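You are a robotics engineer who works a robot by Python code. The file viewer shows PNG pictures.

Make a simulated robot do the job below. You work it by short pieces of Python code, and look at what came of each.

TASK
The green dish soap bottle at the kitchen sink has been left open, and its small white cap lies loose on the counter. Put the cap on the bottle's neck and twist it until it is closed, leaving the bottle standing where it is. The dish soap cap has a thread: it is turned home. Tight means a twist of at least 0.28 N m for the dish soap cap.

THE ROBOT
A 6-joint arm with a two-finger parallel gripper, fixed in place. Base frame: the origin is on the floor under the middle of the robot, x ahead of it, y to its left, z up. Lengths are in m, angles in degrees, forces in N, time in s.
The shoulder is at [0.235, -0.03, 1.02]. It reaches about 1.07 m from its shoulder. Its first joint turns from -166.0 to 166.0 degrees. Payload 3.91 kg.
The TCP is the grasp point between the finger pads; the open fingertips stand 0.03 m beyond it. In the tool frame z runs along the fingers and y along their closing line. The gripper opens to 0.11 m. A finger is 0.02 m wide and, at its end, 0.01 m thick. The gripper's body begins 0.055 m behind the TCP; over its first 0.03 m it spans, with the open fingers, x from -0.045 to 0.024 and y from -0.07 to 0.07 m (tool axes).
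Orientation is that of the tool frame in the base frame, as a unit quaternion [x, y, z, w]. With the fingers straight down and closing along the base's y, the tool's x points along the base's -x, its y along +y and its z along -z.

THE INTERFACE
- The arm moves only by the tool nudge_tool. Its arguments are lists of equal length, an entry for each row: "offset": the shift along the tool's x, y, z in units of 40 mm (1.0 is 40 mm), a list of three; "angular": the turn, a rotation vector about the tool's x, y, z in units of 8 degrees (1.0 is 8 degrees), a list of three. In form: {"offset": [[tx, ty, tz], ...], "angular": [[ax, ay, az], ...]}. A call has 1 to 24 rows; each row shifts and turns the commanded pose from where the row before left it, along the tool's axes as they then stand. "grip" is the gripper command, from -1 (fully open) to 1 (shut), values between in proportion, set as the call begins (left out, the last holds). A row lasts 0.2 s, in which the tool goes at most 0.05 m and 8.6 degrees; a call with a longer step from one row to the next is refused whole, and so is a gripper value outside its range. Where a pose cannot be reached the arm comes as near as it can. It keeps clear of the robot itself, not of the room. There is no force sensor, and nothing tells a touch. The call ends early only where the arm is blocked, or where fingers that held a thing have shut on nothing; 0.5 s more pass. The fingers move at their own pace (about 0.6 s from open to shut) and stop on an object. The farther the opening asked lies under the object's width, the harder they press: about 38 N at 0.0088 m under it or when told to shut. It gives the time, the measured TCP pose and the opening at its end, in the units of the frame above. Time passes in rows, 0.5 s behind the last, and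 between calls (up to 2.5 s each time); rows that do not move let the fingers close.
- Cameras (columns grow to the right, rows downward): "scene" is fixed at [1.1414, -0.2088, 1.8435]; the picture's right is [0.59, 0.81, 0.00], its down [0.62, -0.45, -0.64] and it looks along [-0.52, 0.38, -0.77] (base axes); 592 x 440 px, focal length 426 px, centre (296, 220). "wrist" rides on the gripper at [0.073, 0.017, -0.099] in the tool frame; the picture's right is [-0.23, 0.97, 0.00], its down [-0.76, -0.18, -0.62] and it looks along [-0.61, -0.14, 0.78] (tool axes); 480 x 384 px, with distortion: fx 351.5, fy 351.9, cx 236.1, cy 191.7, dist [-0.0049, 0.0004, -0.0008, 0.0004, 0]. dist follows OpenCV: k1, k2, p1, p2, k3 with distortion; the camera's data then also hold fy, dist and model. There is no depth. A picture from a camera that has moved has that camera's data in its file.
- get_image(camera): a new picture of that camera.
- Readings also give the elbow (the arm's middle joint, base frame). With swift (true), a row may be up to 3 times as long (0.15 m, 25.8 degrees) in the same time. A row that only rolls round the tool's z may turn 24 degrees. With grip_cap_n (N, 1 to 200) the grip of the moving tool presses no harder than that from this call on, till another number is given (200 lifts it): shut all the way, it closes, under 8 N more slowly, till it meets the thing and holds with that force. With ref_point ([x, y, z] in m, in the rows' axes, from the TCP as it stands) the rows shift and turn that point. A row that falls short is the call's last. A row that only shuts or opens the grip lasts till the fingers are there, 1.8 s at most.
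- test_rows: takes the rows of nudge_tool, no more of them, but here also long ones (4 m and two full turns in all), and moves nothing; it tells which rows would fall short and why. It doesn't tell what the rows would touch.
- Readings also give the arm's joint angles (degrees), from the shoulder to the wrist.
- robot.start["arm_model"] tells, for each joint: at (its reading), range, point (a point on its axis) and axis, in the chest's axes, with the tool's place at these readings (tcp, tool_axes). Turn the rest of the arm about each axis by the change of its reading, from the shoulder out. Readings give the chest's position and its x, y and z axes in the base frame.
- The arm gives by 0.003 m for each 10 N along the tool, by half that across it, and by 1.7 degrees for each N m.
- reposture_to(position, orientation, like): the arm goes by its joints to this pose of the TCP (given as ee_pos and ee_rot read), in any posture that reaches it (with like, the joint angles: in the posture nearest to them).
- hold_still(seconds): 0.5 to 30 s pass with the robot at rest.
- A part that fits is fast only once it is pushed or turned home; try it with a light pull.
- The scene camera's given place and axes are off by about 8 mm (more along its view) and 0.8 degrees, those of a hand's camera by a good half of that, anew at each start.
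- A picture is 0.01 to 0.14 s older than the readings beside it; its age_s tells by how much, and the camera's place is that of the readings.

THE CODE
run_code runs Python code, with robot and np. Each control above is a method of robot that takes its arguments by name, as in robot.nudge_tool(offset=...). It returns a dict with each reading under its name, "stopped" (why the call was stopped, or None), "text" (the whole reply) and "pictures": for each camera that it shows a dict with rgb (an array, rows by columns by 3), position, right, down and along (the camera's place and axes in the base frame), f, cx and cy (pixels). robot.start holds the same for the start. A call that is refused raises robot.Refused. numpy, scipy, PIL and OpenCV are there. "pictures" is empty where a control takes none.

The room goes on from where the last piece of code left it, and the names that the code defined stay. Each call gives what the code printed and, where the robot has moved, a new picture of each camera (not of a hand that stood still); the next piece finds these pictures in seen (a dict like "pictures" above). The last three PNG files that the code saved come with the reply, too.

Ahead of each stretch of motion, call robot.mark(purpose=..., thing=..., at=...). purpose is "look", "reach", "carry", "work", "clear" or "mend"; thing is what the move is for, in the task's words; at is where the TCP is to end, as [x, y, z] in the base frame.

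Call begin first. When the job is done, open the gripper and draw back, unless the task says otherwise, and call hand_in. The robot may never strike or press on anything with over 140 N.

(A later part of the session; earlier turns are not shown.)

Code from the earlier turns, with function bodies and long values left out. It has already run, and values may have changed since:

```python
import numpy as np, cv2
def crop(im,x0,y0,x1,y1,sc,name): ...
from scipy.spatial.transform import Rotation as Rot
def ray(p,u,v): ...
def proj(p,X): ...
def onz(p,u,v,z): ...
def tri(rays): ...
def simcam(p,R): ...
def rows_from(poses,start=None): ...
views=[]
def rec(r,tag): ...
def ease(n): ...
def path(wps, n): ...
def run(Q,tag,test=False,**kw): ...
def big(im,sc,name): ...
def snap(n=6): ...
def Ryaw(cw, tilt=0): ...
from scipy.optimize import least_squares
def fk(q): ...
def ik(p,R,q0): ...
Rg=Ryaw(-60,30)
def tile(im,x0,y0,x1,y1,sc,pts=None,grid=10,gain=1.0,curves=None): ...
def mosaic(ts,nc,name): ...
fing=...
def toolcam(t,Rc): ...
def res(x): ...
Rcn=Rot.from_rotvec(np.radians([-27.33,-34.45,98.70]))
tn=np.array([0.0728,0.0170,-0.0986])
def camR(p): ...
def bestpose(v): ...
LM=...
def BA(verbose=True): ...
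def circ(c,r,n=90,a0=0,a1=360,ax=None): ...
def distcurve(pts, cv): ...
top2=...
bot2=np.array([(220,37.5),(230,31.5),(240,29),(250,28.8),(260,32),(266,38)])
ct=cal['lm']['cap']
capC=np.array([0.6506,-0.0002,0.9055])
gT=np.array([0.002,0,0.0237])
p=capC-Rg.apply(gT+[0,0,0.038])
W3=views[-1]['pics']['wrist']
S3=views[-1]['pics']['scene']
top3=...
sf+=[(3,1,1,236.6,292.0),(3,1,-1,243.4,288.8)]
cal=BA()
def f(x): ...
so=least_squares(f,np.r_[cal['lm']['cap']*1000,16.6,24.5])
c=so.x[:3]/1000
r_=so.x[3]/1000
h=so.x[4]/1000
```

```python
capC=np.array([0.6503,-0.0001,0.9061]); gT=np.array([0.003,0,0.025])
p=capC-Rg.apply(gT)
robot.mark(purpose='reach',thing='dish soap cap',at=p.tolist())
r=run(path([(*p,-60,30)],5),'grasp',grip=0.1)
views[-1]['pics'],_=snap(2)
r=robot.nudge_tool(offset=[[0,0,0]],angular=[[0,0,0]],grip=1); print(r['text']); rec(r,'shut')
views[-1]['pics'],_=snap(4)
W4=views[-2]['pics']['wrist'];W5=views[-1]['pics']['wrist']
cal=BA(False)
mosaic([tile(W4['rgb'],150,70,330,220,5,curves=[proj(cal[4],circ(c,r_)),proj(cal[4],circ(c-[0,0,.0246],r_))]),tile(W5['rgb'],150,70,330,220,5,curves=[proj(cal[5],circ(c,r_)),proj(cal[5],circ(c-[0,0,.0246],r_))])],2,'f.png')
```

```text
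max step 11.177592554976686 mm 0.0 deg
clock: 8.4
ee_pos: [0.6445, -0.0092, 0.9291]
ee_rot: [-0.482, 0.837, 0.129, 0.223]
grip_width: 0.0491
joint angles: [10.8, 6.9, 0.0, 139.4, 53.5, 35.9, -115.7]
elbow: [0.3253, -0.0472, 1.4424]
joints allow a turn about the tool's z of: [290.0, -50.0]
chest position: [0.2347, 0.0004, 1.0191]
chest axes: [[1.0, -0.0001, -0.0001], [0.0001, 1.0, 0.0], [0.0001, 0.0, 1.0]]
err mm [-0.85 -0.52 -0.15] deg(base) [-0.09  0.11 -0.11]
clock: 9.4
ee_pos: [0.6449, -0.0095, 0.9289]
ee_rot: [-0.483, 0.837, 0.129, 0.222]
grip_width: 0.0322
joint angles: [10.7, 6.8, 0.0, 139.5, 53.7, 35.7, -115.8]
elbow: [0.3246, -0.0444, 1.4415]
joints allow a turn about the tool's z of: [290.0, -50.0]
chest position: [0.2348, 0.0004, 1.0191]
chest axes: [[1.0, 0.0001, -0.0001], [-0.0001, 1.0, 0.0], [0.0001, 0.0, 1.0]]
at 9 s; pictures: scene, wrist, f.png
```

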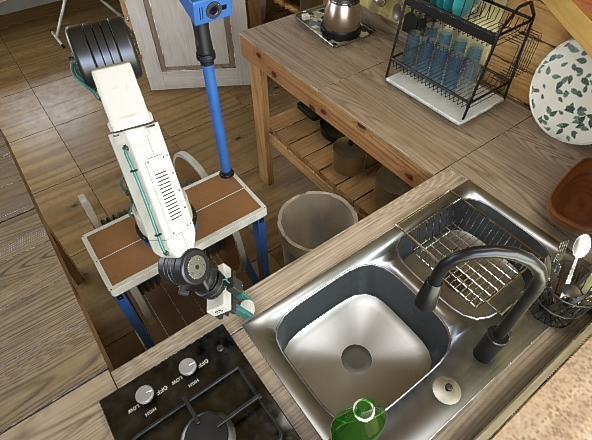

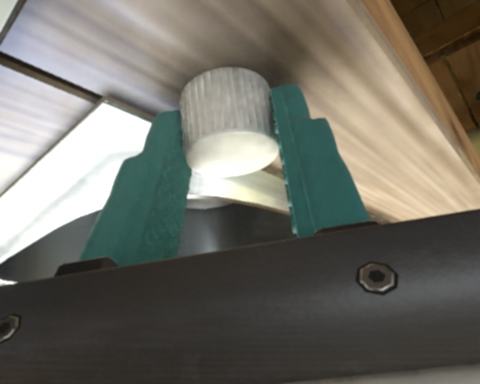

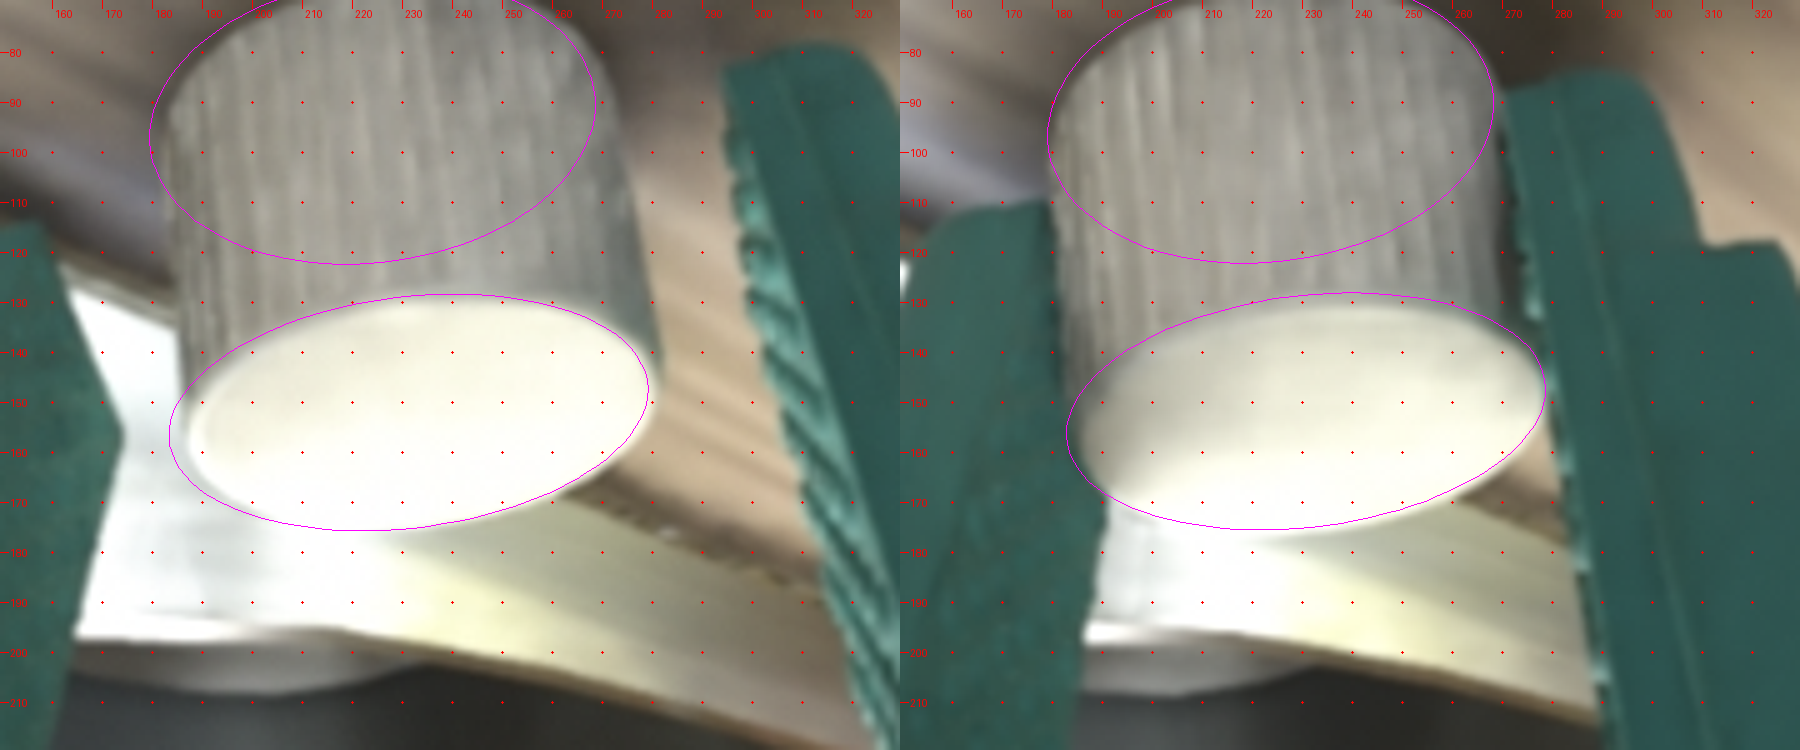

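```python
def simcam(p,R): return toolcam(np.array(p)+R.apply(cal['t']),R*cal['Rc'])
NK=np.array([onz(cal['S'],363.3,408.3,z) for z in (1.14,1.16,1.18)])
for cc,cw in [((0.95,-0.04,1.21),-45),((0.95,-0.05,1.22),-50),((0.96,-0.04,1.22),-55),((0.97,-0.03,1.215),-60),((1.02,-0.025,1.2),-68),((1.03,-0.003,1.19),-70)]:
    R=Ryaw(cw,30);p=np.array(cc)-R.apply(gT); q,e=ik(p,R,[5,43,0,45,27,78,-68])
    print(cc,cw,proj(simcam(p,R),NK).round(0).tolist(),q.round(0),round(e,2),proj(cal['S'],cc).round(0))
R=Ryaw(-55,30);pA=np.array((0.96,-0.04,1.22))-R.apply(gT)
Q=path([(0.652,-0.011,0.99,-60,30),(0.76,-0.028,1.17,-58,30),(*pA,-55,30)],18); print(Q.round(3)); run(Q,'',test=True)
```

```text
(0.95, -0.04, 1.21) -45 [[208.0, 108.0], [200.0, 135.0], [192.0, 163.0]] [  8.  24.   0.  70.  25.  69. -59.] 0.0 [[313. 367.]]
(0.95, -0.05, 1.22) -50 [[208.0, 101.0], [200.0, 125.0], [192.0, 152.0]] [  9.  25.   0.  66.  27.  74. -64.] 0.0 [[307. 369.]]
(0.96, -0.04, 1.22) -55 [[193.0, 88.0], [184.0, 113.0], [175.0, 140.0]] [  9.  28.   0.  62.  27.  77. -67.] 0.0 [[317. 370.]]
(0.97, -0.03, 1.215) -60 [[180.0, 78.0], [171.0, 104.0], [161.0, 133.0]] [  8.  31.   0.  58.  28.  80. -70.] 0.0 [[326. 373.]]
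(1.02, -0.025, 1.2) -68 [[233.0, 48.0], [226.0, 77.0], [217.0, 110.0]] [  8.  44.   0.  37.  29.  90. -73.] 0.0 [[350. 403.]]
(1.03, -0.003, 1.19) -70 [[226.0, 25.0], [217.0, 57.0], [206.0, 95.0]] [  6.  47.   0.  34.  29.  91. -73.] 0.0 [[366. 401.]]
[[  0.646  -0.009   0.933 -60.004  30.   ]
 [  0.646  -0.009   0.944 -60.014  30.   ]
 [  0.648  -0.01    0.961 -60.024  30.   ]
 [  0.651  -0.011   0.985 -60.009  30.   ]
 [  0.658  -0.012   1.014 -59.919  30.   ]
 [  0.669  -0.015   1.048 -59.717  30.   ]
 [  0.686  -0.018   1.083 -59.391  30.   ]
 [  0.708  -0.021   1.118 -58.95   30.   ]
 [  0.736  -0.025   1.149 -58.425  30.   ]
 [  0.768  -0.029   1.176 -57.86   30.   ]
 [  0.802  -0.033   1.196 -57.294  30.   ]
 [  0.837  -0.037   1.211 -56.753  30.   ]
 [  0.869  -0.04    1.222 -56.257  30.   ]
 [  0.898  -0.043   1.23  -55.825  30.   ]
 [  0.922  -0.045   1.236 -55.473  30.   ]
 [  0.94   -0.047   1.24  -55.213  30.   ]
 [  0.951  -0.048   1.242 -55.054  30.   ]
 [  0.954  -0.048   1.243 -55.     30.   ]]
max step 42.44211087174236 mm 0.5655637813701817 deg
every row is in reach
at 9 s; pictures: scene, wrist
```

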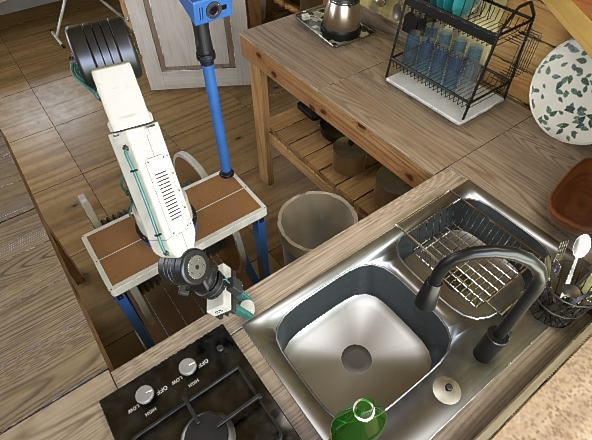

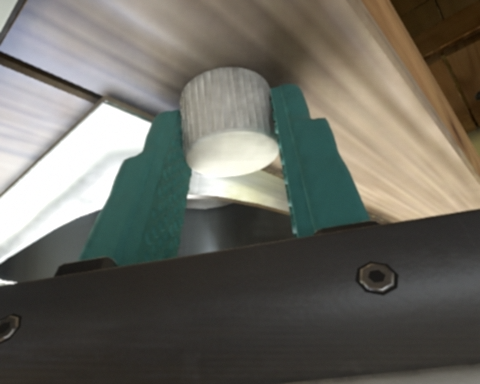

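```python
for cc,cw in [((0.94,0.0,1.21),-62),((0.93,0.0,1.205),-65),((0.95,0.0,1.205),-68),((0.94,-0.002,1.2),-68),((0.93,-0.002,1.2),-68)]:
    R=Ryaw(cw,30);p=np.array(cc)-R.apply(gT); q,e=ik(p,R,[5,43,0,45,27,78,-68])
    print(cc,cw,proj(simcam(p,R),NK).round(0).tolist(),q.round(0),round(e,2),proj(cal['S'],cc).round(0))
```

```text
(0.94, 0.0, 1.21) -62 [[103.0, 86.0], [89.0, 114.0], [74.0, 144.0]] [  6.  26.   0.  67.  28.  77. -72.] 0.0 [[329. 347.]]
(0.93, 0.0, 1.205) -65 [[85.0, 98.0], [70.0, 125.0], [54.0, 156.0]] [  6.  25.   0.  68.  29.  78. -75.] 0.0 [[325. 344.]]
(0.95, 0.0, 1.205) -68 [[99.0, 78.0], [84.0, 106.0], [68.0, 138.0]] [  6.  29.   0.  62.  29.  81. -77.] 0.0 [[333. 353.]]
(0.94, -0.002, 1.2) -68 [[90.0, 95.0], [75.0, 124.0], [58.0, 156.0]] [  7.  28.   0.  65.  29.  80. -78.] 0.0 [[328. 351.]]
(0.93, -0.002, 1.2) -68 [[79.0, 103.0], [64.0, 131.0], [47.0, 162.0]] [  7.  26.   0.  68.  29.  79. -79.] 0.0 [[324. 346.]]
at 9 s; pictures: none, as the robot has not moved
```

```python
R=Ryaw(-64,30);pA=np.array((0.945,-0.001,1.205))-R.apply(gT)
Q=path([(0.652,-0.009,0.99,-60,30),(0.76,-0.009,1.16,-62,30),(*pA,-64,30)],17)
robot.mark(purpose='carry',thing='dish soap cap',at=[1.027,-0.012,1.18])
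r=run(Q,'carry1')
views[-1]['pics'],_=snap(5)
W6=views[-1]['pics']['wrist'];S6=views[-1]['pics']['scene']
mosaic([tile(W6['rgb'],20,20,170,170,6),tile(S6['rgb'],300,330,400,430,9)],2,'f.png')
tile(W6['rgb'],150,50,320,200,8).save('f2.png')
```

```text
max step 42.67813777144606 mm 0.5325635412001462 deg
clock: 13.3
ee_pos: [0.9404, -0.0103, 1.2264]
ee_rot: [-0.511, 0.819, 0.139, 0.221]
grip_width: 0.0322
joint angles: [6.3, 27.2, 0.0, 65.6, 29.0, 77.8, -74.1]
elbow: [0.4679, -0.0549, 1.3826]
joints allow a turn about the tool's z of: [240.0, -90.0]
chest position: [0.2349, 0.0004, 1.0191]
chest axes: [[1.0, 0.0, -0.0002], [0.0, 1.0, 0.0], [0.0002, 0.0, 1.0]]
err mm [-0.26 -0.4  -1.75] deg(base) [ 0.29 -0.02 -0.05]
at 13 s; pictures: scene, wrist, f.png, f2.png
```

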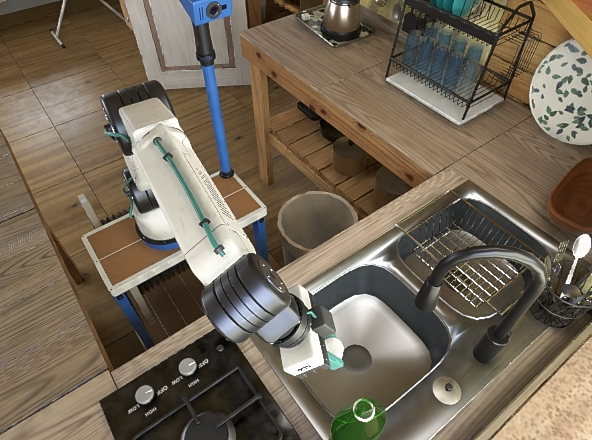

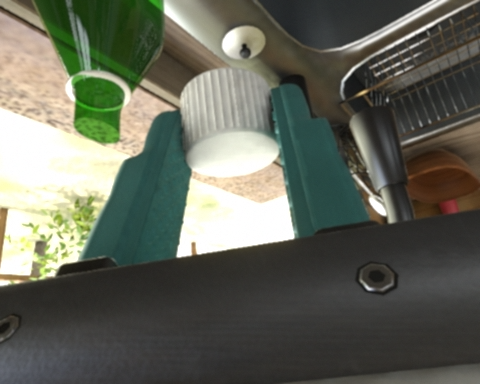

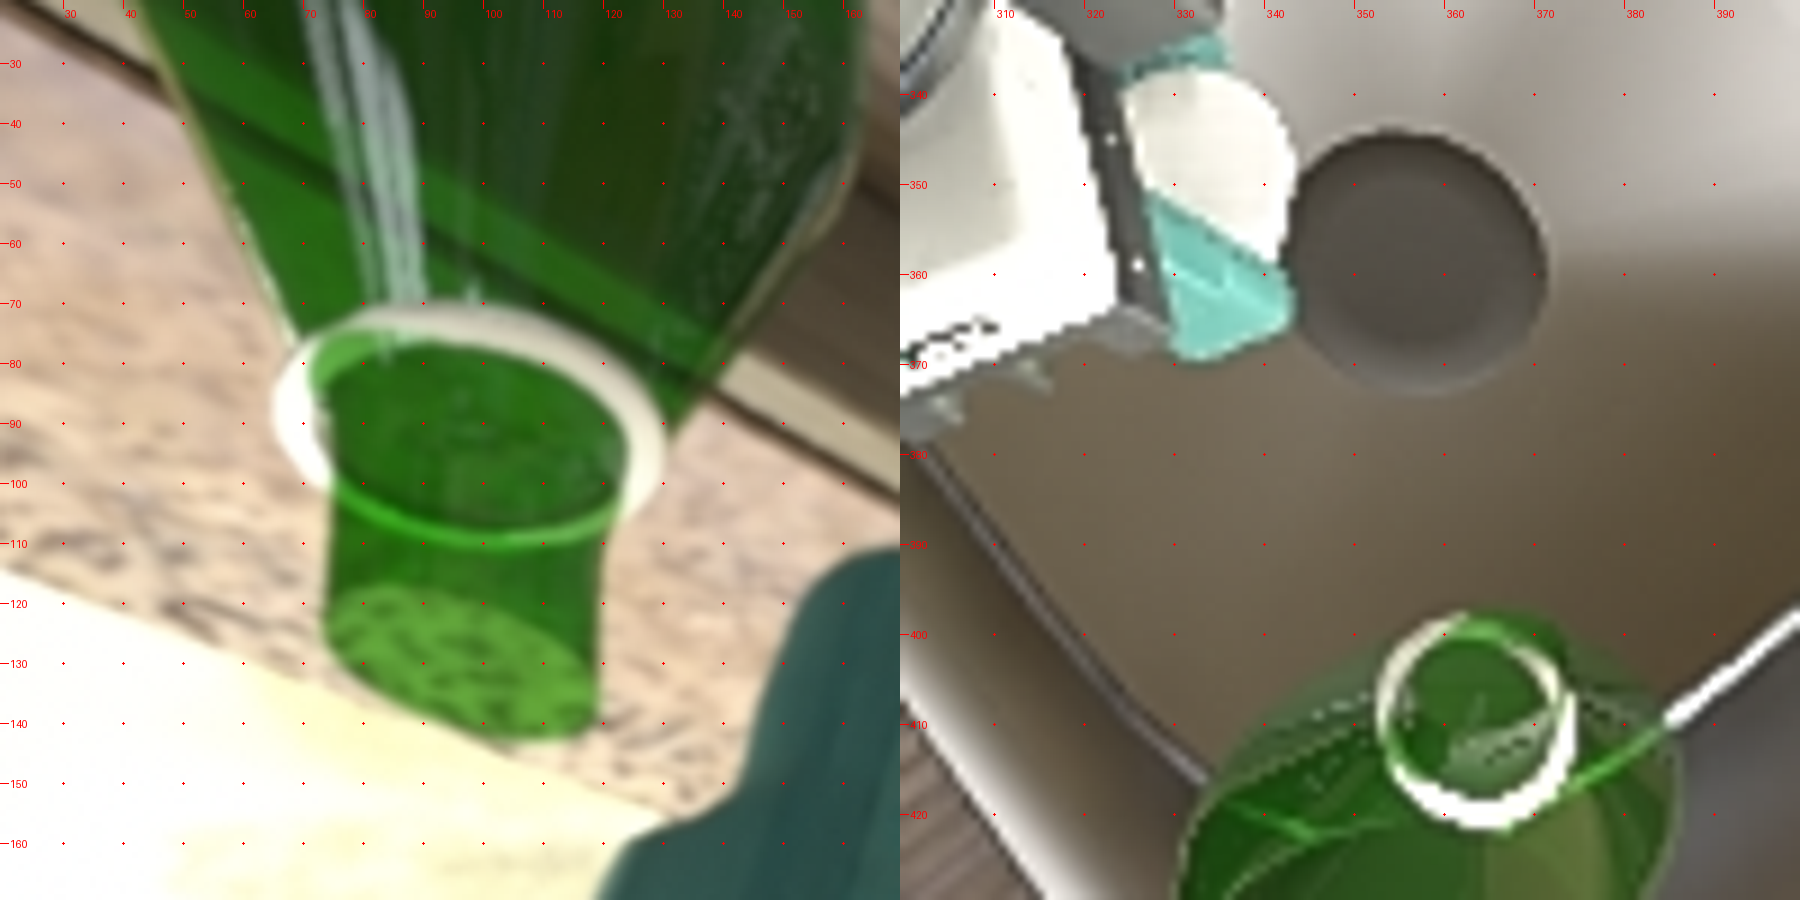

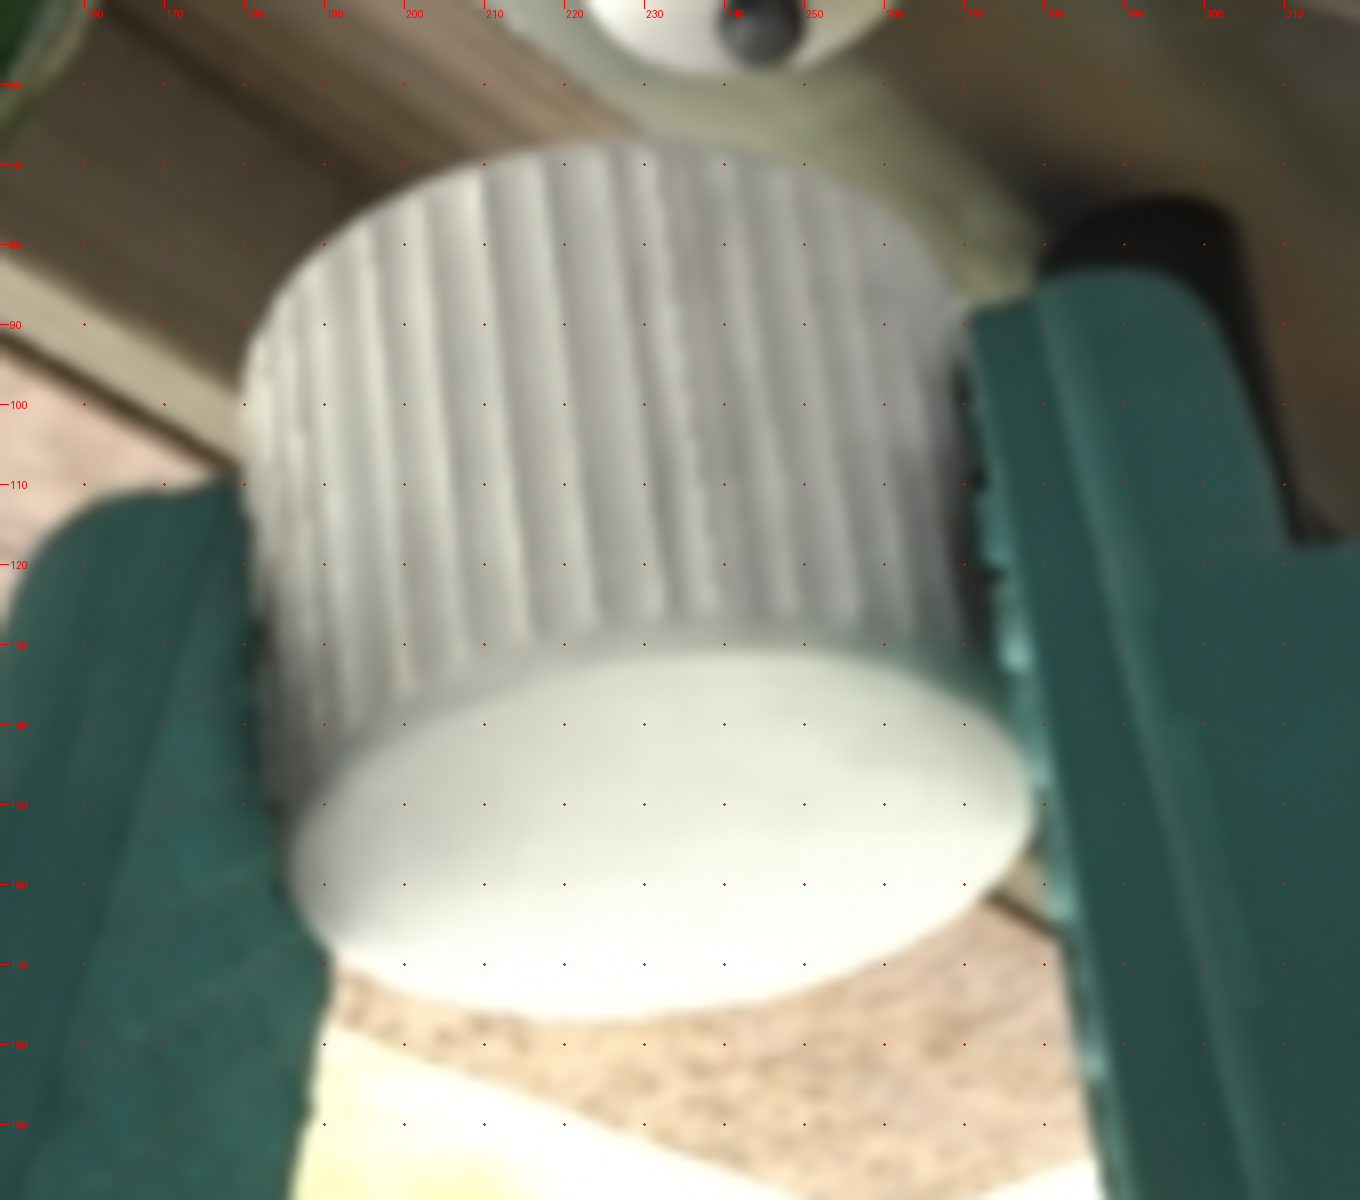

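```python
LM['ring']=[('S',363.5,409.7,.4),(6,97.9,91.5,.7)]
LM['stopknob'].append((6,244.5,52.6,.7))
fing+=[(0.0322,-1,1,178.3,108.5),(0.0322,1,1,270.3,88.2)]
cal=BA()
rg=cal['lm']['ring']
nt6=np.array([(73.4,123.5),(77,118.8),(85,117),(95,118),(105,121.3),(113,126.3),(119.3,135),(117,140.5),(110,143),(100,142.5),(90,139),(80,133.2)])
so=least_squares(lambda x:distcurve(nt6,proj(cal[6],circ([rg[0]+x[2]/1000,rg[1],x[0]/1000],x[1]/1000))),[1165,12,0]);print(so.x,so.fun.round(1))
ntop=np.array([rg[0],rg[1],so.x[0]/1000]);nr=so.x[1]/1000
topH=np.array([(185.5,158),(190,148),(200,140.3),(210,135.5),(220,132.3),(230,130.6),(240,130.3),(250,130.8),(260,133),(270,138),(278.4,149),(274,160),(270,163.5),(260,169),(250,173),(240,175.5),(230,176.8),(220,177),(210,176),(200,173.7),(192,169.3)])
botH=np.array([(180,95),(185,85),(190,80),(200,73),(210,69.2),(220,67.3),(230,67),(240,68),(250,71),(260,77),(266,83.5)])
Rct=Ryaw(0,30).inv()  # cap axes in tool
def f(x):
    ax=Rot.from_rotvec([0,np.radians(x[5]),0])*Rct; c=x[:3]/1000
    return np.r_[distcurve(topH,proj(cal['T'],circ(c,x[3]/1000,ax=ax))),distcurve(botH,proj(cal['T'],circ(c-ax.apply([0,0,x[4]/1000]),x[6]/1000,ax=ax))),(x[3]-16.3)/.2,(x[6]-16.8)/.3,x[5]/1,x[1]/.3]
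so=least_squares(f,np.r_[(gT+Rct.apply([0,0,.0123]))*1000,16.3,24.6,0,16.8]);print(so.x.round(2),so.fun.round(1))
print('cap centre in tool',so.x[:3]-Rct.apply([0,0,so.x[4]/2]))
p5,R5=cal['pose'][5]; print('from the grasp',R5.inv().apply(cal['lm']['cap']-[0,0,.0123]-p5)*1000)
p6,R6=cal['pose'][6]; ct6=p6+R6.apply(so.x[:3]/1000)
cv=lambda k:[proj(cal[k],circ(ntop,nr)),proj(cal[k],circ(rg,.0165)),proj(cal[k],circ(ct6,.0165))]
mosaic([tile(W6['rgb'],50,55,150,155,9,curves=cv(6)),tile(S6['rgb'],300,330,400,430,9,curves=cv('S'))],2,'f.png')
```

```text
cost 12.730997896842874 
scene [-0.85 -5.63  9.54  0.24  0.27  0.7 ] [3.06 3.38 2.37 0.19 0.18 0.11] 
wrist [ 2.81  4.2  14.15 -0.13 -0.23  0.02] [0.39 1.16 1.19 0.28 0.14 0.08] 
fing [-0.15  0.89  0.27  0.09] [0.08 0.16 1.34 0.49]
[[-0.    0.11  0.11  0.    0.01  0.01]
 [-0.04 -0.16 -0.02 -0.01 -0.   -0.01]
 [-0.06  0.06  0.08  0.01  0.   -0.  ]
 [ 0.18 -0.09 -0.17 -0.   -0.   -0.01]
 [-0.   -0.   -0.   -0.    0.    0.  ]
 [ 0.   -0.    0.    0.   -0.    0.  ]
 [-0.06  0.07  0.   -0.    0.01  0.01]]
drain [866.2 184.7 748.7] [1.8 2.  5.1]
stopknob [1070.6  239.3  921.1] [1.1 2.  3.7]
stopbase [1071.2  239.8  907.3] [1.9 2.2 3.4]
corner [676.3 -34.4 895.7] [1.3 1.2 1.9]
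rack [673.1 484.7 900.6] [2.  2.4 3.9]
ign [ 700.4 -105.2  910.7] [1.1 1.  1.7]
cap [650.5  -0.4 918.3] [0.8 1.1 1.4]
ring [1030.2   -0.7 1141.2] [1.1 1.1 1.6]
[(('sf', 0, 1, 1), [-0.5, 2.2])]
[1166.73653268   11.77773377   -0.33784198] [ 0.6  2.2  1.4 -0.1 -1.7 -2.9  0.   2.4  2.1  0.5 -1.9 -3.5]
[-4.39 -0.14 13.49 16.28 24.69 -0.79 16.71] [-0.7 -0.6 -0.5 -0.   0.4  0.5  0.3  0.4  0.2 -0.5  0.3  0.5  0.3 -0.2
 -0.   0.1  0.1  0.1  0.   0.2 -0.2  0.4  0.2  0.1  0.5  0.5  0.3 -0.1
 -0.2 -0.5 -0.9 -0.6 -0.1 -0.3 -0.8 -0.5]
cap centre in tool [ 1.77780501 -0.1398051  24.17929036]
from the grasp [ 2.24655123 -0.48280439 25.15619727]
at 13 s; pictures: f.png
```

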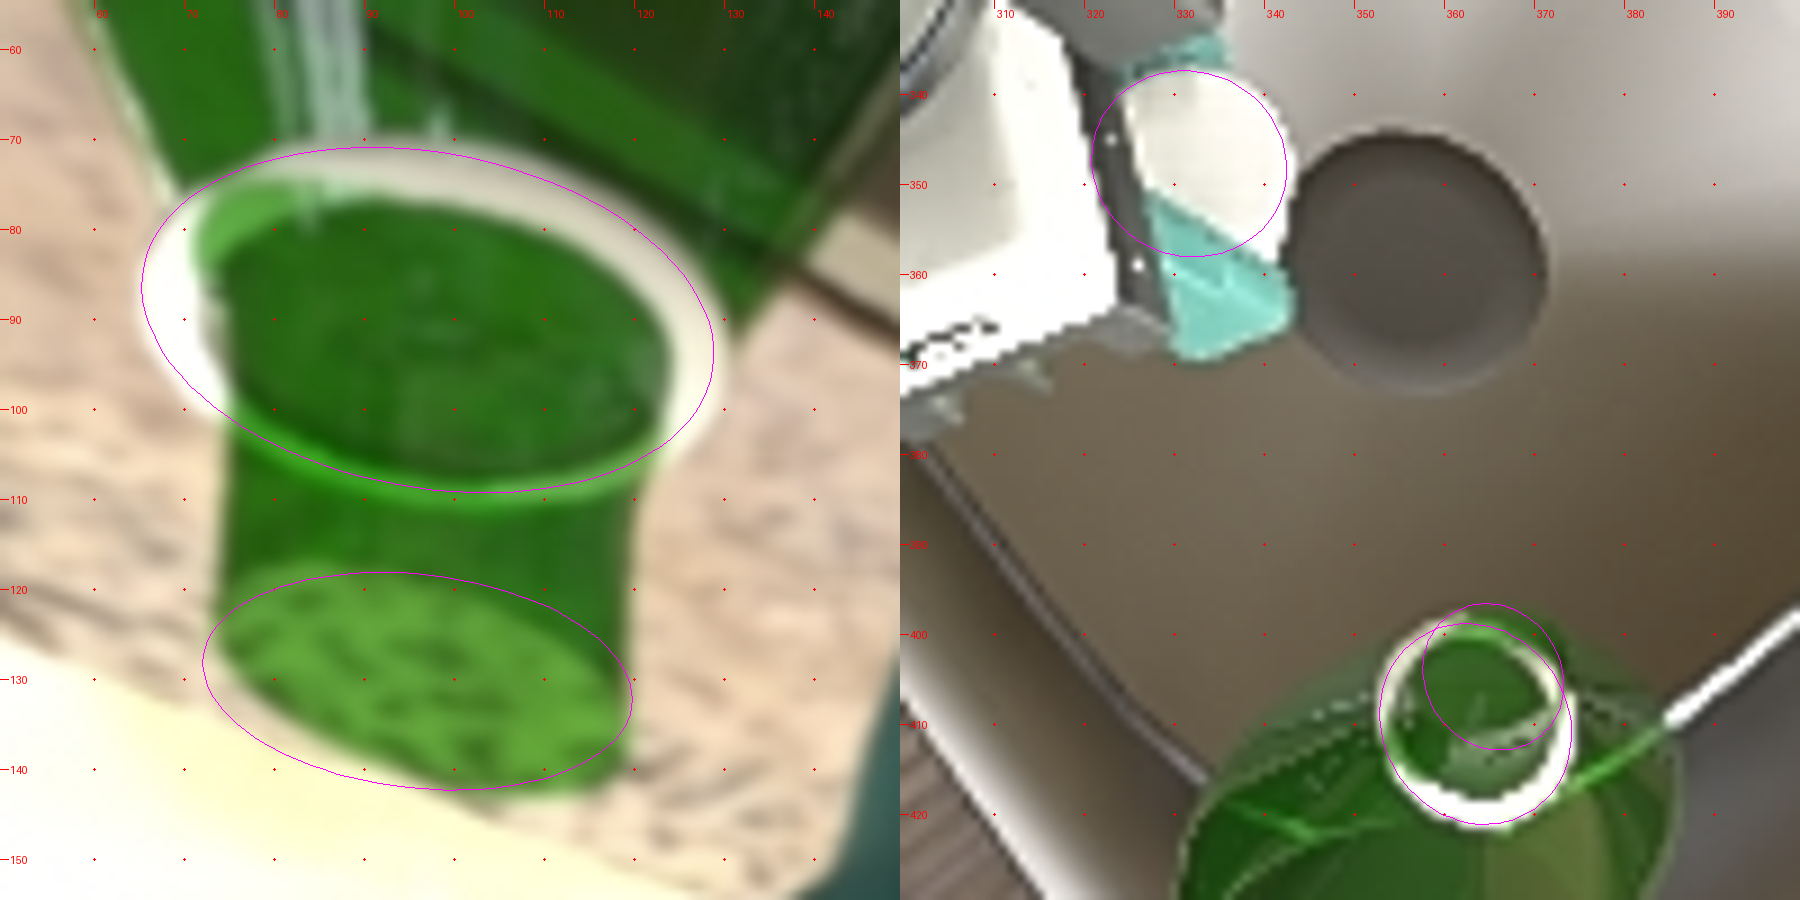

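```python
gT=np.array([0.0020,0.0,0.0246])
def tcp(c,cw,tilt=30): return np.array(c)-Ryaw(cw,tilt).apply(gT)
N=np.array([1.0298,-0.001])
robot.mark(purpose='carry',thing='dish soap cap',at=tcp([*N,1.16],-72).tolist())
r=run(path([(*tcp([1.0,-0.001,1.198],-69),-69,30),(*tcp([*N,1.187],-72),-72,30)],7),'hover')
views[-1]['pics'],_=snap(5)
W7=views[-1]['pics']['wrist'];S7=views[-1]['pics']['scene']
cal=BA(False)
cv=lambda k:[proj(cal[k],circ(ntop,nr)),proj(cal[k],circ(rg,.0165))]
mosaic([tile(W7['rgb'],160,0,300,140,7,curves=cv(7)),tile(S7['rgb'],320,350,410,440,10,curves=cv('S'))],2,'f.png')
```

```text
max step 19.582465055210516 mm 1.774324036212971 deg
clock: 15.0
ee_pos: [1.0281, -0.0118, 1.2086]
ee_rot: [-0.566, 0.783, 0.152, 0.208]
grip_width: 0.0322
joint angles: [5.9, 48.3, 0.0, 32.2, 29.3, 92.4, -74.6]
elbow: [0.5818, -0.0641, 1.2744]
joints allow a turn about the tool's z of: [240.0, -90.0]
chest position: [0.2348, 0.0004, 1.0191]
chest axes: [[1.0, 0.0, -0.0001], [0.0, 1.0, 0.0], [0.0001, 0.0, 1.0]]
err mm [ 1.57 -0.75 -0.7 ] deg(base) [-0.09  0.18 -0.24]
at 15 s; pictures: scene, wrist, f.png
```

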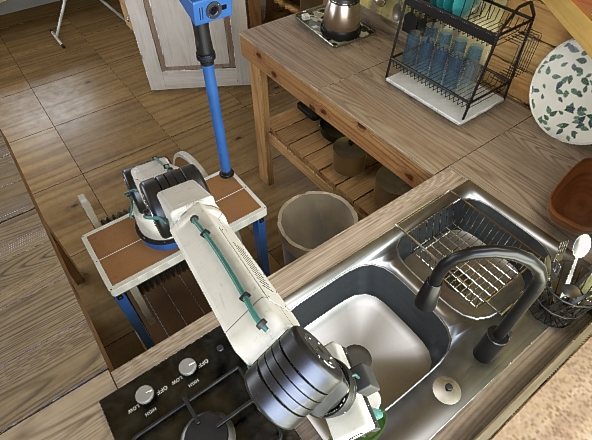

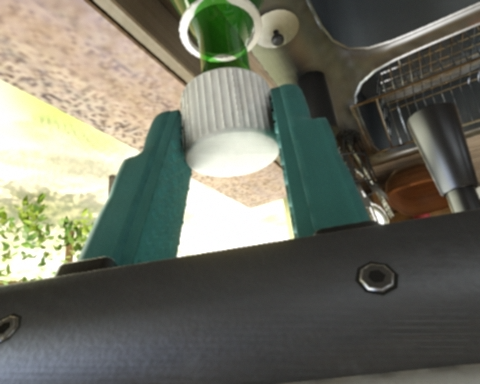

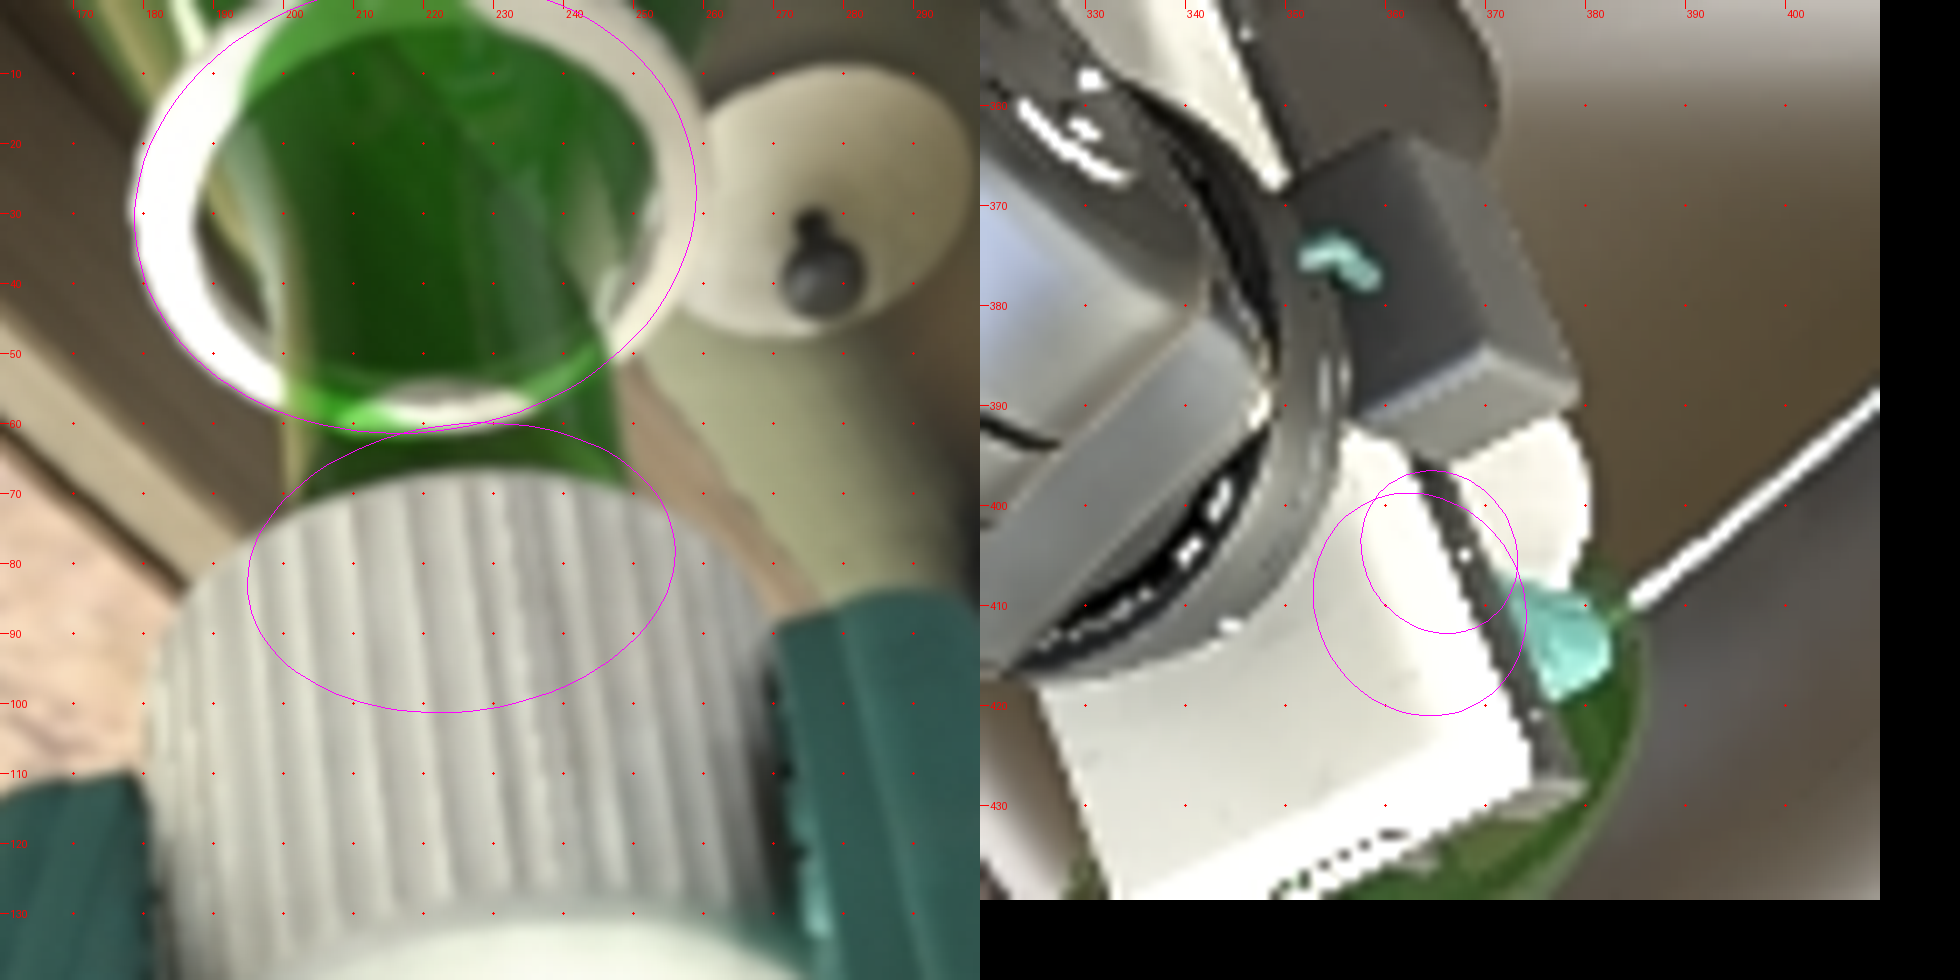

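```python
u7=proj(cal[7],rg)[0]+[0.6,-1.1]
LM['ring'].append((7,*u7,.8)); LM['stopknob'].append((7,277.2,39.0,.7))
cal=BA(); rg=cal['lm']['ring']
for i in (6,7):
    p_,R_=cal['pose'][i]; cc=p_+R_.apply(gT); up=(R_*Rct).apply([0,0,1])
    e=proj(cal['S'],circ(cc+up*.0123,.0165))
    print(i,(cc*1000).round(1),up.round(4),e.max(0).round(1),e.min(0).round(1),'cmd-centre',((views[i]['cp']+views[i]['cR'].apply(gT))*1000).round(1))
def errs(v):
    w=v['pics']['wrist']; Rw=camR(w)*Rcn.inv(); pw=w['position']-Rw.apply(tn); a,b,_=fk(v['q'])
    for nm,(p,R) in dict(meas=(v['p'],v['R']),cam=(pw,Rw),fk=(a,b)).items():
        print(' ',v['tag'],nm,((p-v['cp'])*1000).round(1),np.degrees((R*v['cR'].inv()).as_rotvec()).round(2))
for v in views: errs(v)
```

```text
cost 13.042202789685144 
scene [-1.23 -5.76  9.93  0.23  0.29  0.72] [2.67 3.05 2.14 0.17 0.16 0.1 ] 
wrist [ 2.87  4.16 14.21 -0.14 -0.25  0.02] [0.36 1.15 1.17 0.27 0.13 0.08] 
fing [-0.15  0.89  0.29  0.06] [0.08 0.16 1.34 0.48]
[[ 0.02  0.1   0.07  0.    0.01  0.01]
 [-0.07 -0.18 -0.04 -0.01  0.01 -0.01]
 [-0.1   0.06  0.09  0.01  0.   -0.  ]
 [ 0.17 -0.09 -0.15 -0.   -0.   -0.01]
 [ 0.   -0.   -0.    0.   -0.    0.  ]
 [-0.    0.   -0.   -0.    0.   -0.  ]
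 [-0.12  0.04 -0.08 -0.01  0.02  0.01]
 [ 0.12  0.06  0.11  0.03 -0.02 -0.01]]
drain [866.2 184.4 749. ] [1.7 1.9 4.8]
stopknob [1070.4  239.   921.1] [1.  1.8 3.5]
stopbase [1071.1  239.5  907.5] [1.9 2.1 3.3]
corner [676.2 -34.5 895.8] [1.2 1.2 1.9]
rack [673.2 484.5 900.7] [2.  2.3 3.8]
ign [ 700.2 -105.2  910.8] [1.1 1.  1.7]
cap [650.5  -0.4 918.4] [0.8 1.1 1.4]
ring [1029.9   -0.8 1141.3] [0.7 1.  1.5]
[(('sf', 0, 1, 1), [-0.5, 2.1])]
6 [ 945.1   -0.4 1204.2] [ 0.0004 -0.0035  1.    ] [342.6 358.2] [320.9 337.5] cmd-centre [ 945.3   -0.4 1205.8]
7 [1031.    -1.4 1186.4] [ 0.0023 -0.0006  1.    ] [379.7 410.5] [356.9 387. ] cmd-centre [1029.8   -1.  1187. ]
  start meas [0. 0. 0.] [0. 0. 0.]
  start cam [ 1.1  0.4 -0.3] [-0.03  0.07 -0.01]
  start fk [ 0.9  1.2 -0.4] [0.  0.1 0. ]
  wp1 meas [-0.5  1.5  0.4] [0.07 0.08 0.25]
  wp1 cam [-0.2  1.2  0. ] [-0.14  0.1   0.12]
  wp1 fk [-0.4  2.  -0.6] [-0.07  0.21  0.17]
  pre1 meas [ 0.6 -1.4  0.5] [ 0.11  0.22 -0.06]
  pre1 cam [ 0.1 -1.7  0. ] [0.2  0.28 0.1 ]
  pre1 fk [-0.3  0.2  0.6] [0.11 0.12 0.12]
  pre2 meas [ 1.  -0.4  0.1] [-0.04  0.27 -0.07]
  pre2 cam [ 0.3 -0.7 -1.3] [ 0.18  0.25 -0.06]
  pre2 fk [-0.4  0.9 -0.7] [0.11 0.3  0.03]
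  grasp meas [-0.8 -0.5 -0.2] [-0.09  0.11 -0.11]
  grasp cam [ 0.3 -2.4 -0.7] [ 0.09  0.3  -0.12]
  grasp fk [-1.2 -0.5 -0.6] [0.01 0.33 0.01]
  shut meas [-0.4 -0.8 -0.4] [-0.17  0.19 -0.  ]
  shut cam [-0.4 -1.8 -0.5] [-0.03  0.22 -0.19]
  shut fk [-1.2  0.  -0.4] [-0.06  0.18 -0.06]
  carry1 meas [-0.3 -0.4 -1.8] [ 0.29 -0.02 -0.05]
  carry1 cam [-0.  -0.2 -2.6] [ 0.35  0.06 -0.04]
  carry1 fk [-0.   0.2 -2.1] [ 0.21 -0.05 -0.06]
  hover meas [ 1.6 -0.7 -0.7] [-0.09  0.18 -0.24]
  hover cam [ 1.9 -1.4 -1.4] [ 0.07  0.19 -0.16]
  hover fk [ 1.1  0.4 -0.6] [ 0.04  0.21 -0.13]
at 15 s; pictures: none, as the robot has not moved
```

```python
N=np.array([1.0292,-0.0008])
def look(loaded=True,n=4):
    global cal
    v=views[-1]; v['pics'],_=snap(n); v['loaded']=loaded; errs(v)
    p_,R_=bestpose(v); wc=simcam(p_,R_); v['wc']=wc
    print('cap centre by arm',((p_+R_.apply(gT))*1000).round(1))
    ct=gT+Rct.apply([0,0,.0123])
    mosaic([tile(v['pics']['wrist']['rgb'],130,0,330,200,5,curves=[proj(wc,circ(rg,.0165)),proj(cal['T'],circ(ct,.0163,ax=Rct))]),tile(v['pics']['scene']['rgb'],310,340,410,440,10,curves=[proj(cal['S'],circ(p_+R_.apply(ct),.0165))])],2,'f.png')
r=run(path([(*tcp([*N,1.169],-72),-72,30)],5),'down1'); look()
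```

```text
max step 5.5657383618333744 mm 7.330816321150978e-15 deg
clock: 16.2
ee_pos: [1.0267, -0.0111, 1.1906]
ee_rot: [-0.566, 0.783, 0.152, 0.208]
grip_width: 0.0322
joint angles: [5.9, 46.5, 0.0, 38.1, 29.2, 88.8, -76.6]
elbow: [0.5758, -0.0661, 1.2859]
joints allow a turn about the tool's z of: [240.0, -90.0]
chest position: [0.2349, 0.0004, 1.0191]
chest axes: [[1.0, 0.0, -0.0002], [0.0, 1.0, 0.0], [0.0002, 0.0, 1.0]]
err mm [ 0.77 -0.25 -0.7 ] deg(base) [-0.09  0.18 -0.24]
  down1 meas [ 0.8 -0.2 -0.7] [-0.09  0.18 -0.24]
  down1 cam [ 0.5 -1.2 -1.1] [ 0.19  0.21 -0.15]
  down1 fk [ 0.5  0.  -2. ] [-0.04  0.2  -0.15]
cap centre by arm [1029.8   -1.3 1167.7]
at 16 s; pictures: scene, wrist, f.png
```

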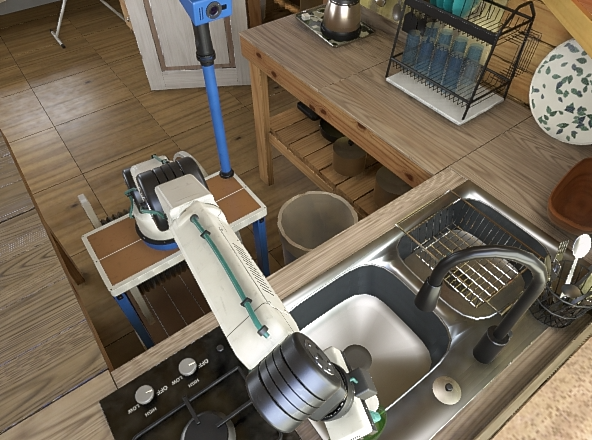

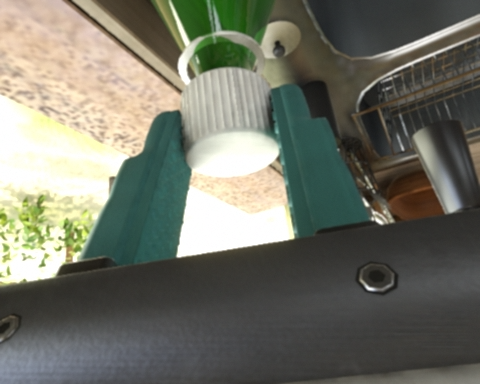

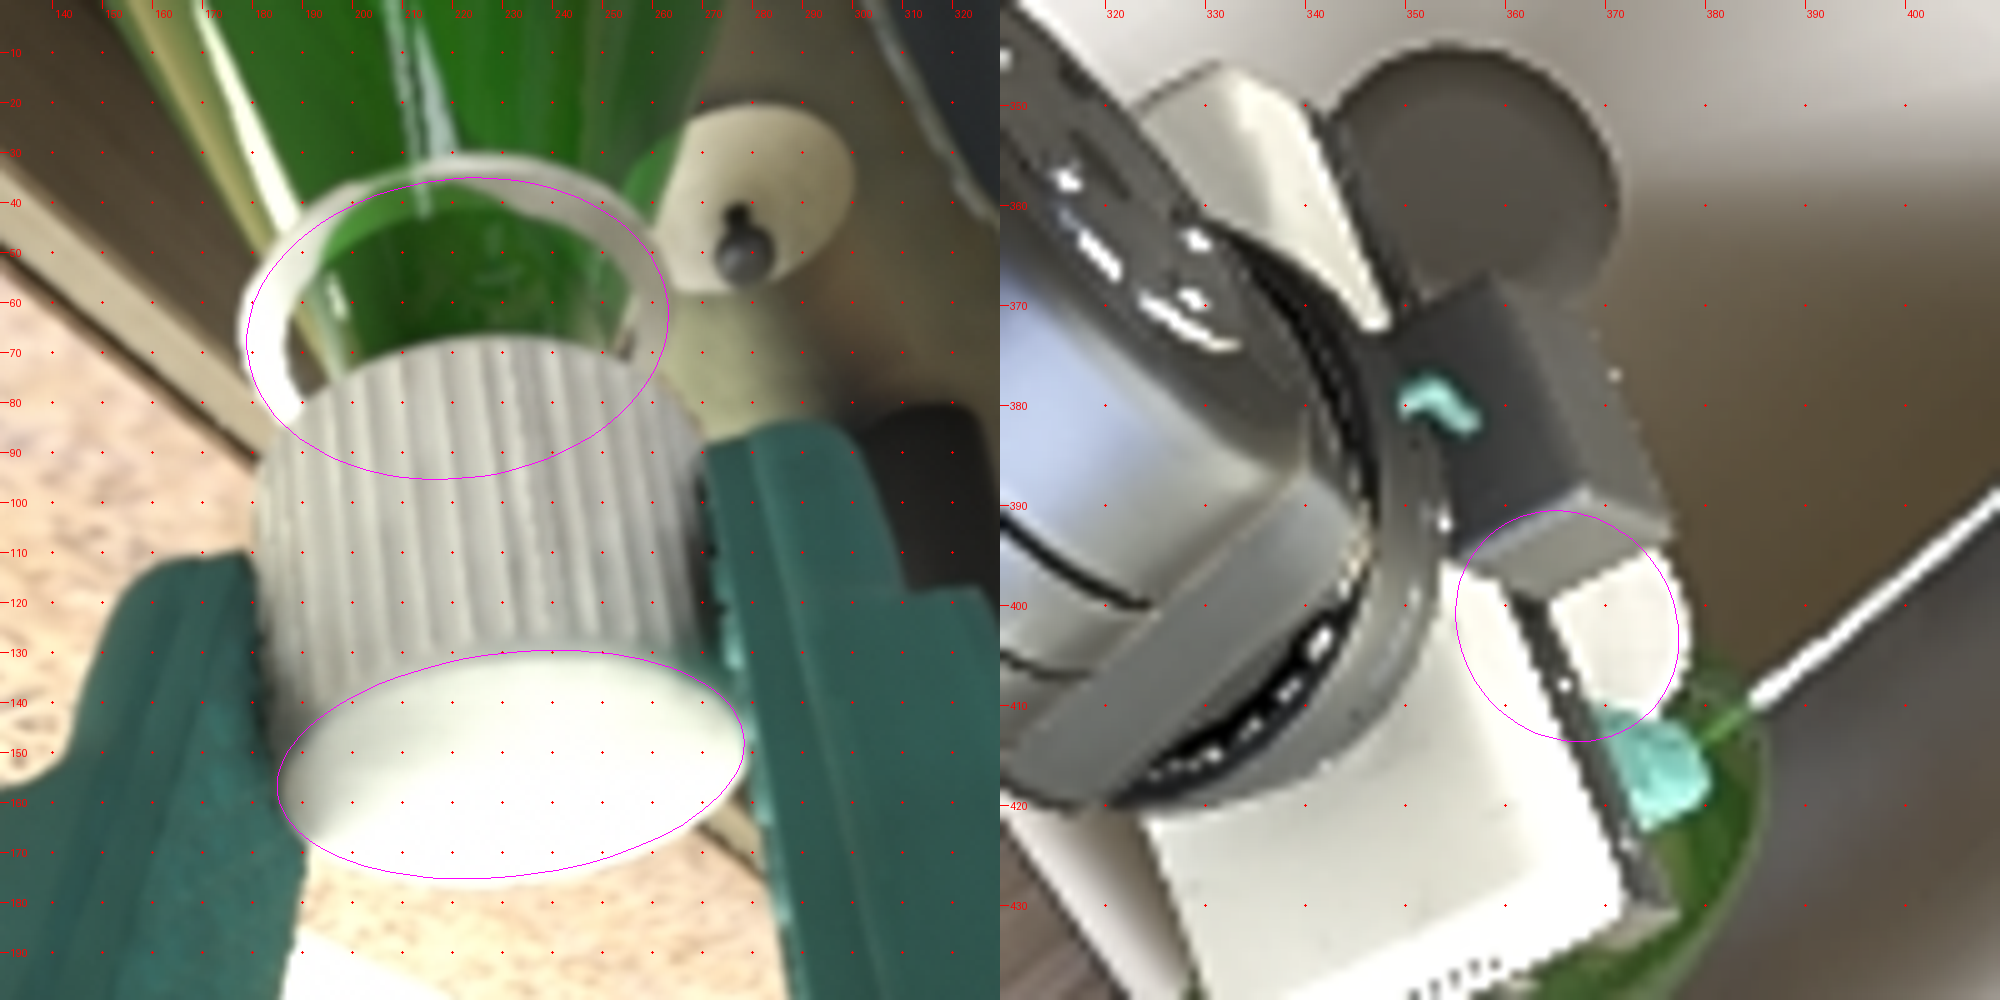

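```python
N=np.array([1.0291,-0.0011])
r=run(path([(*tcp([*N,1.157],-72),-72,30)],4),'down2'); look()
```

```text
max step 4.244113570582132 mm 0.0 deg
clock: 17.4
ee_pos: [1.026, -0.0118, 1.182]
ee_rot: [-0.566, 0.782, 0.151, 0.211]
grip_width: 0.0322
joint angles: [6.0, 45.6, 0.0, 40.8, 29.4, 87.1, -77.7]
elbow: [0.5699, -0.0646, 1.2894]
joints allow a turn about the tool's z of: [250.0, -90.0]
chest position: [0.2346, 0.0005, 1.0192]
chest axes: [[1.0, 0.0001, 0.0001], [-0.0001, 1.0, 0.0], [-0.0001, 0.0, 1.0]]
err mm [ 0.17 -0.65  2.7 ] deg(base) [ 0.04 -0.17 -0.25]
  down2 meas [ 0.2 -0.6  2.7] [ 0.04 -0.17 -0.25]
  down2 cam [-2.1 -1.7  2.4] [ 0.21 -0.05 -0.13]
  down2 fk [-0.7 -0.4  2.3] [ 0.09 -0.03 -0.11]
cap centre by arm [1028.3   -2.  1159.5]
at 17 s; pictures: scene, wrist, f.png
```

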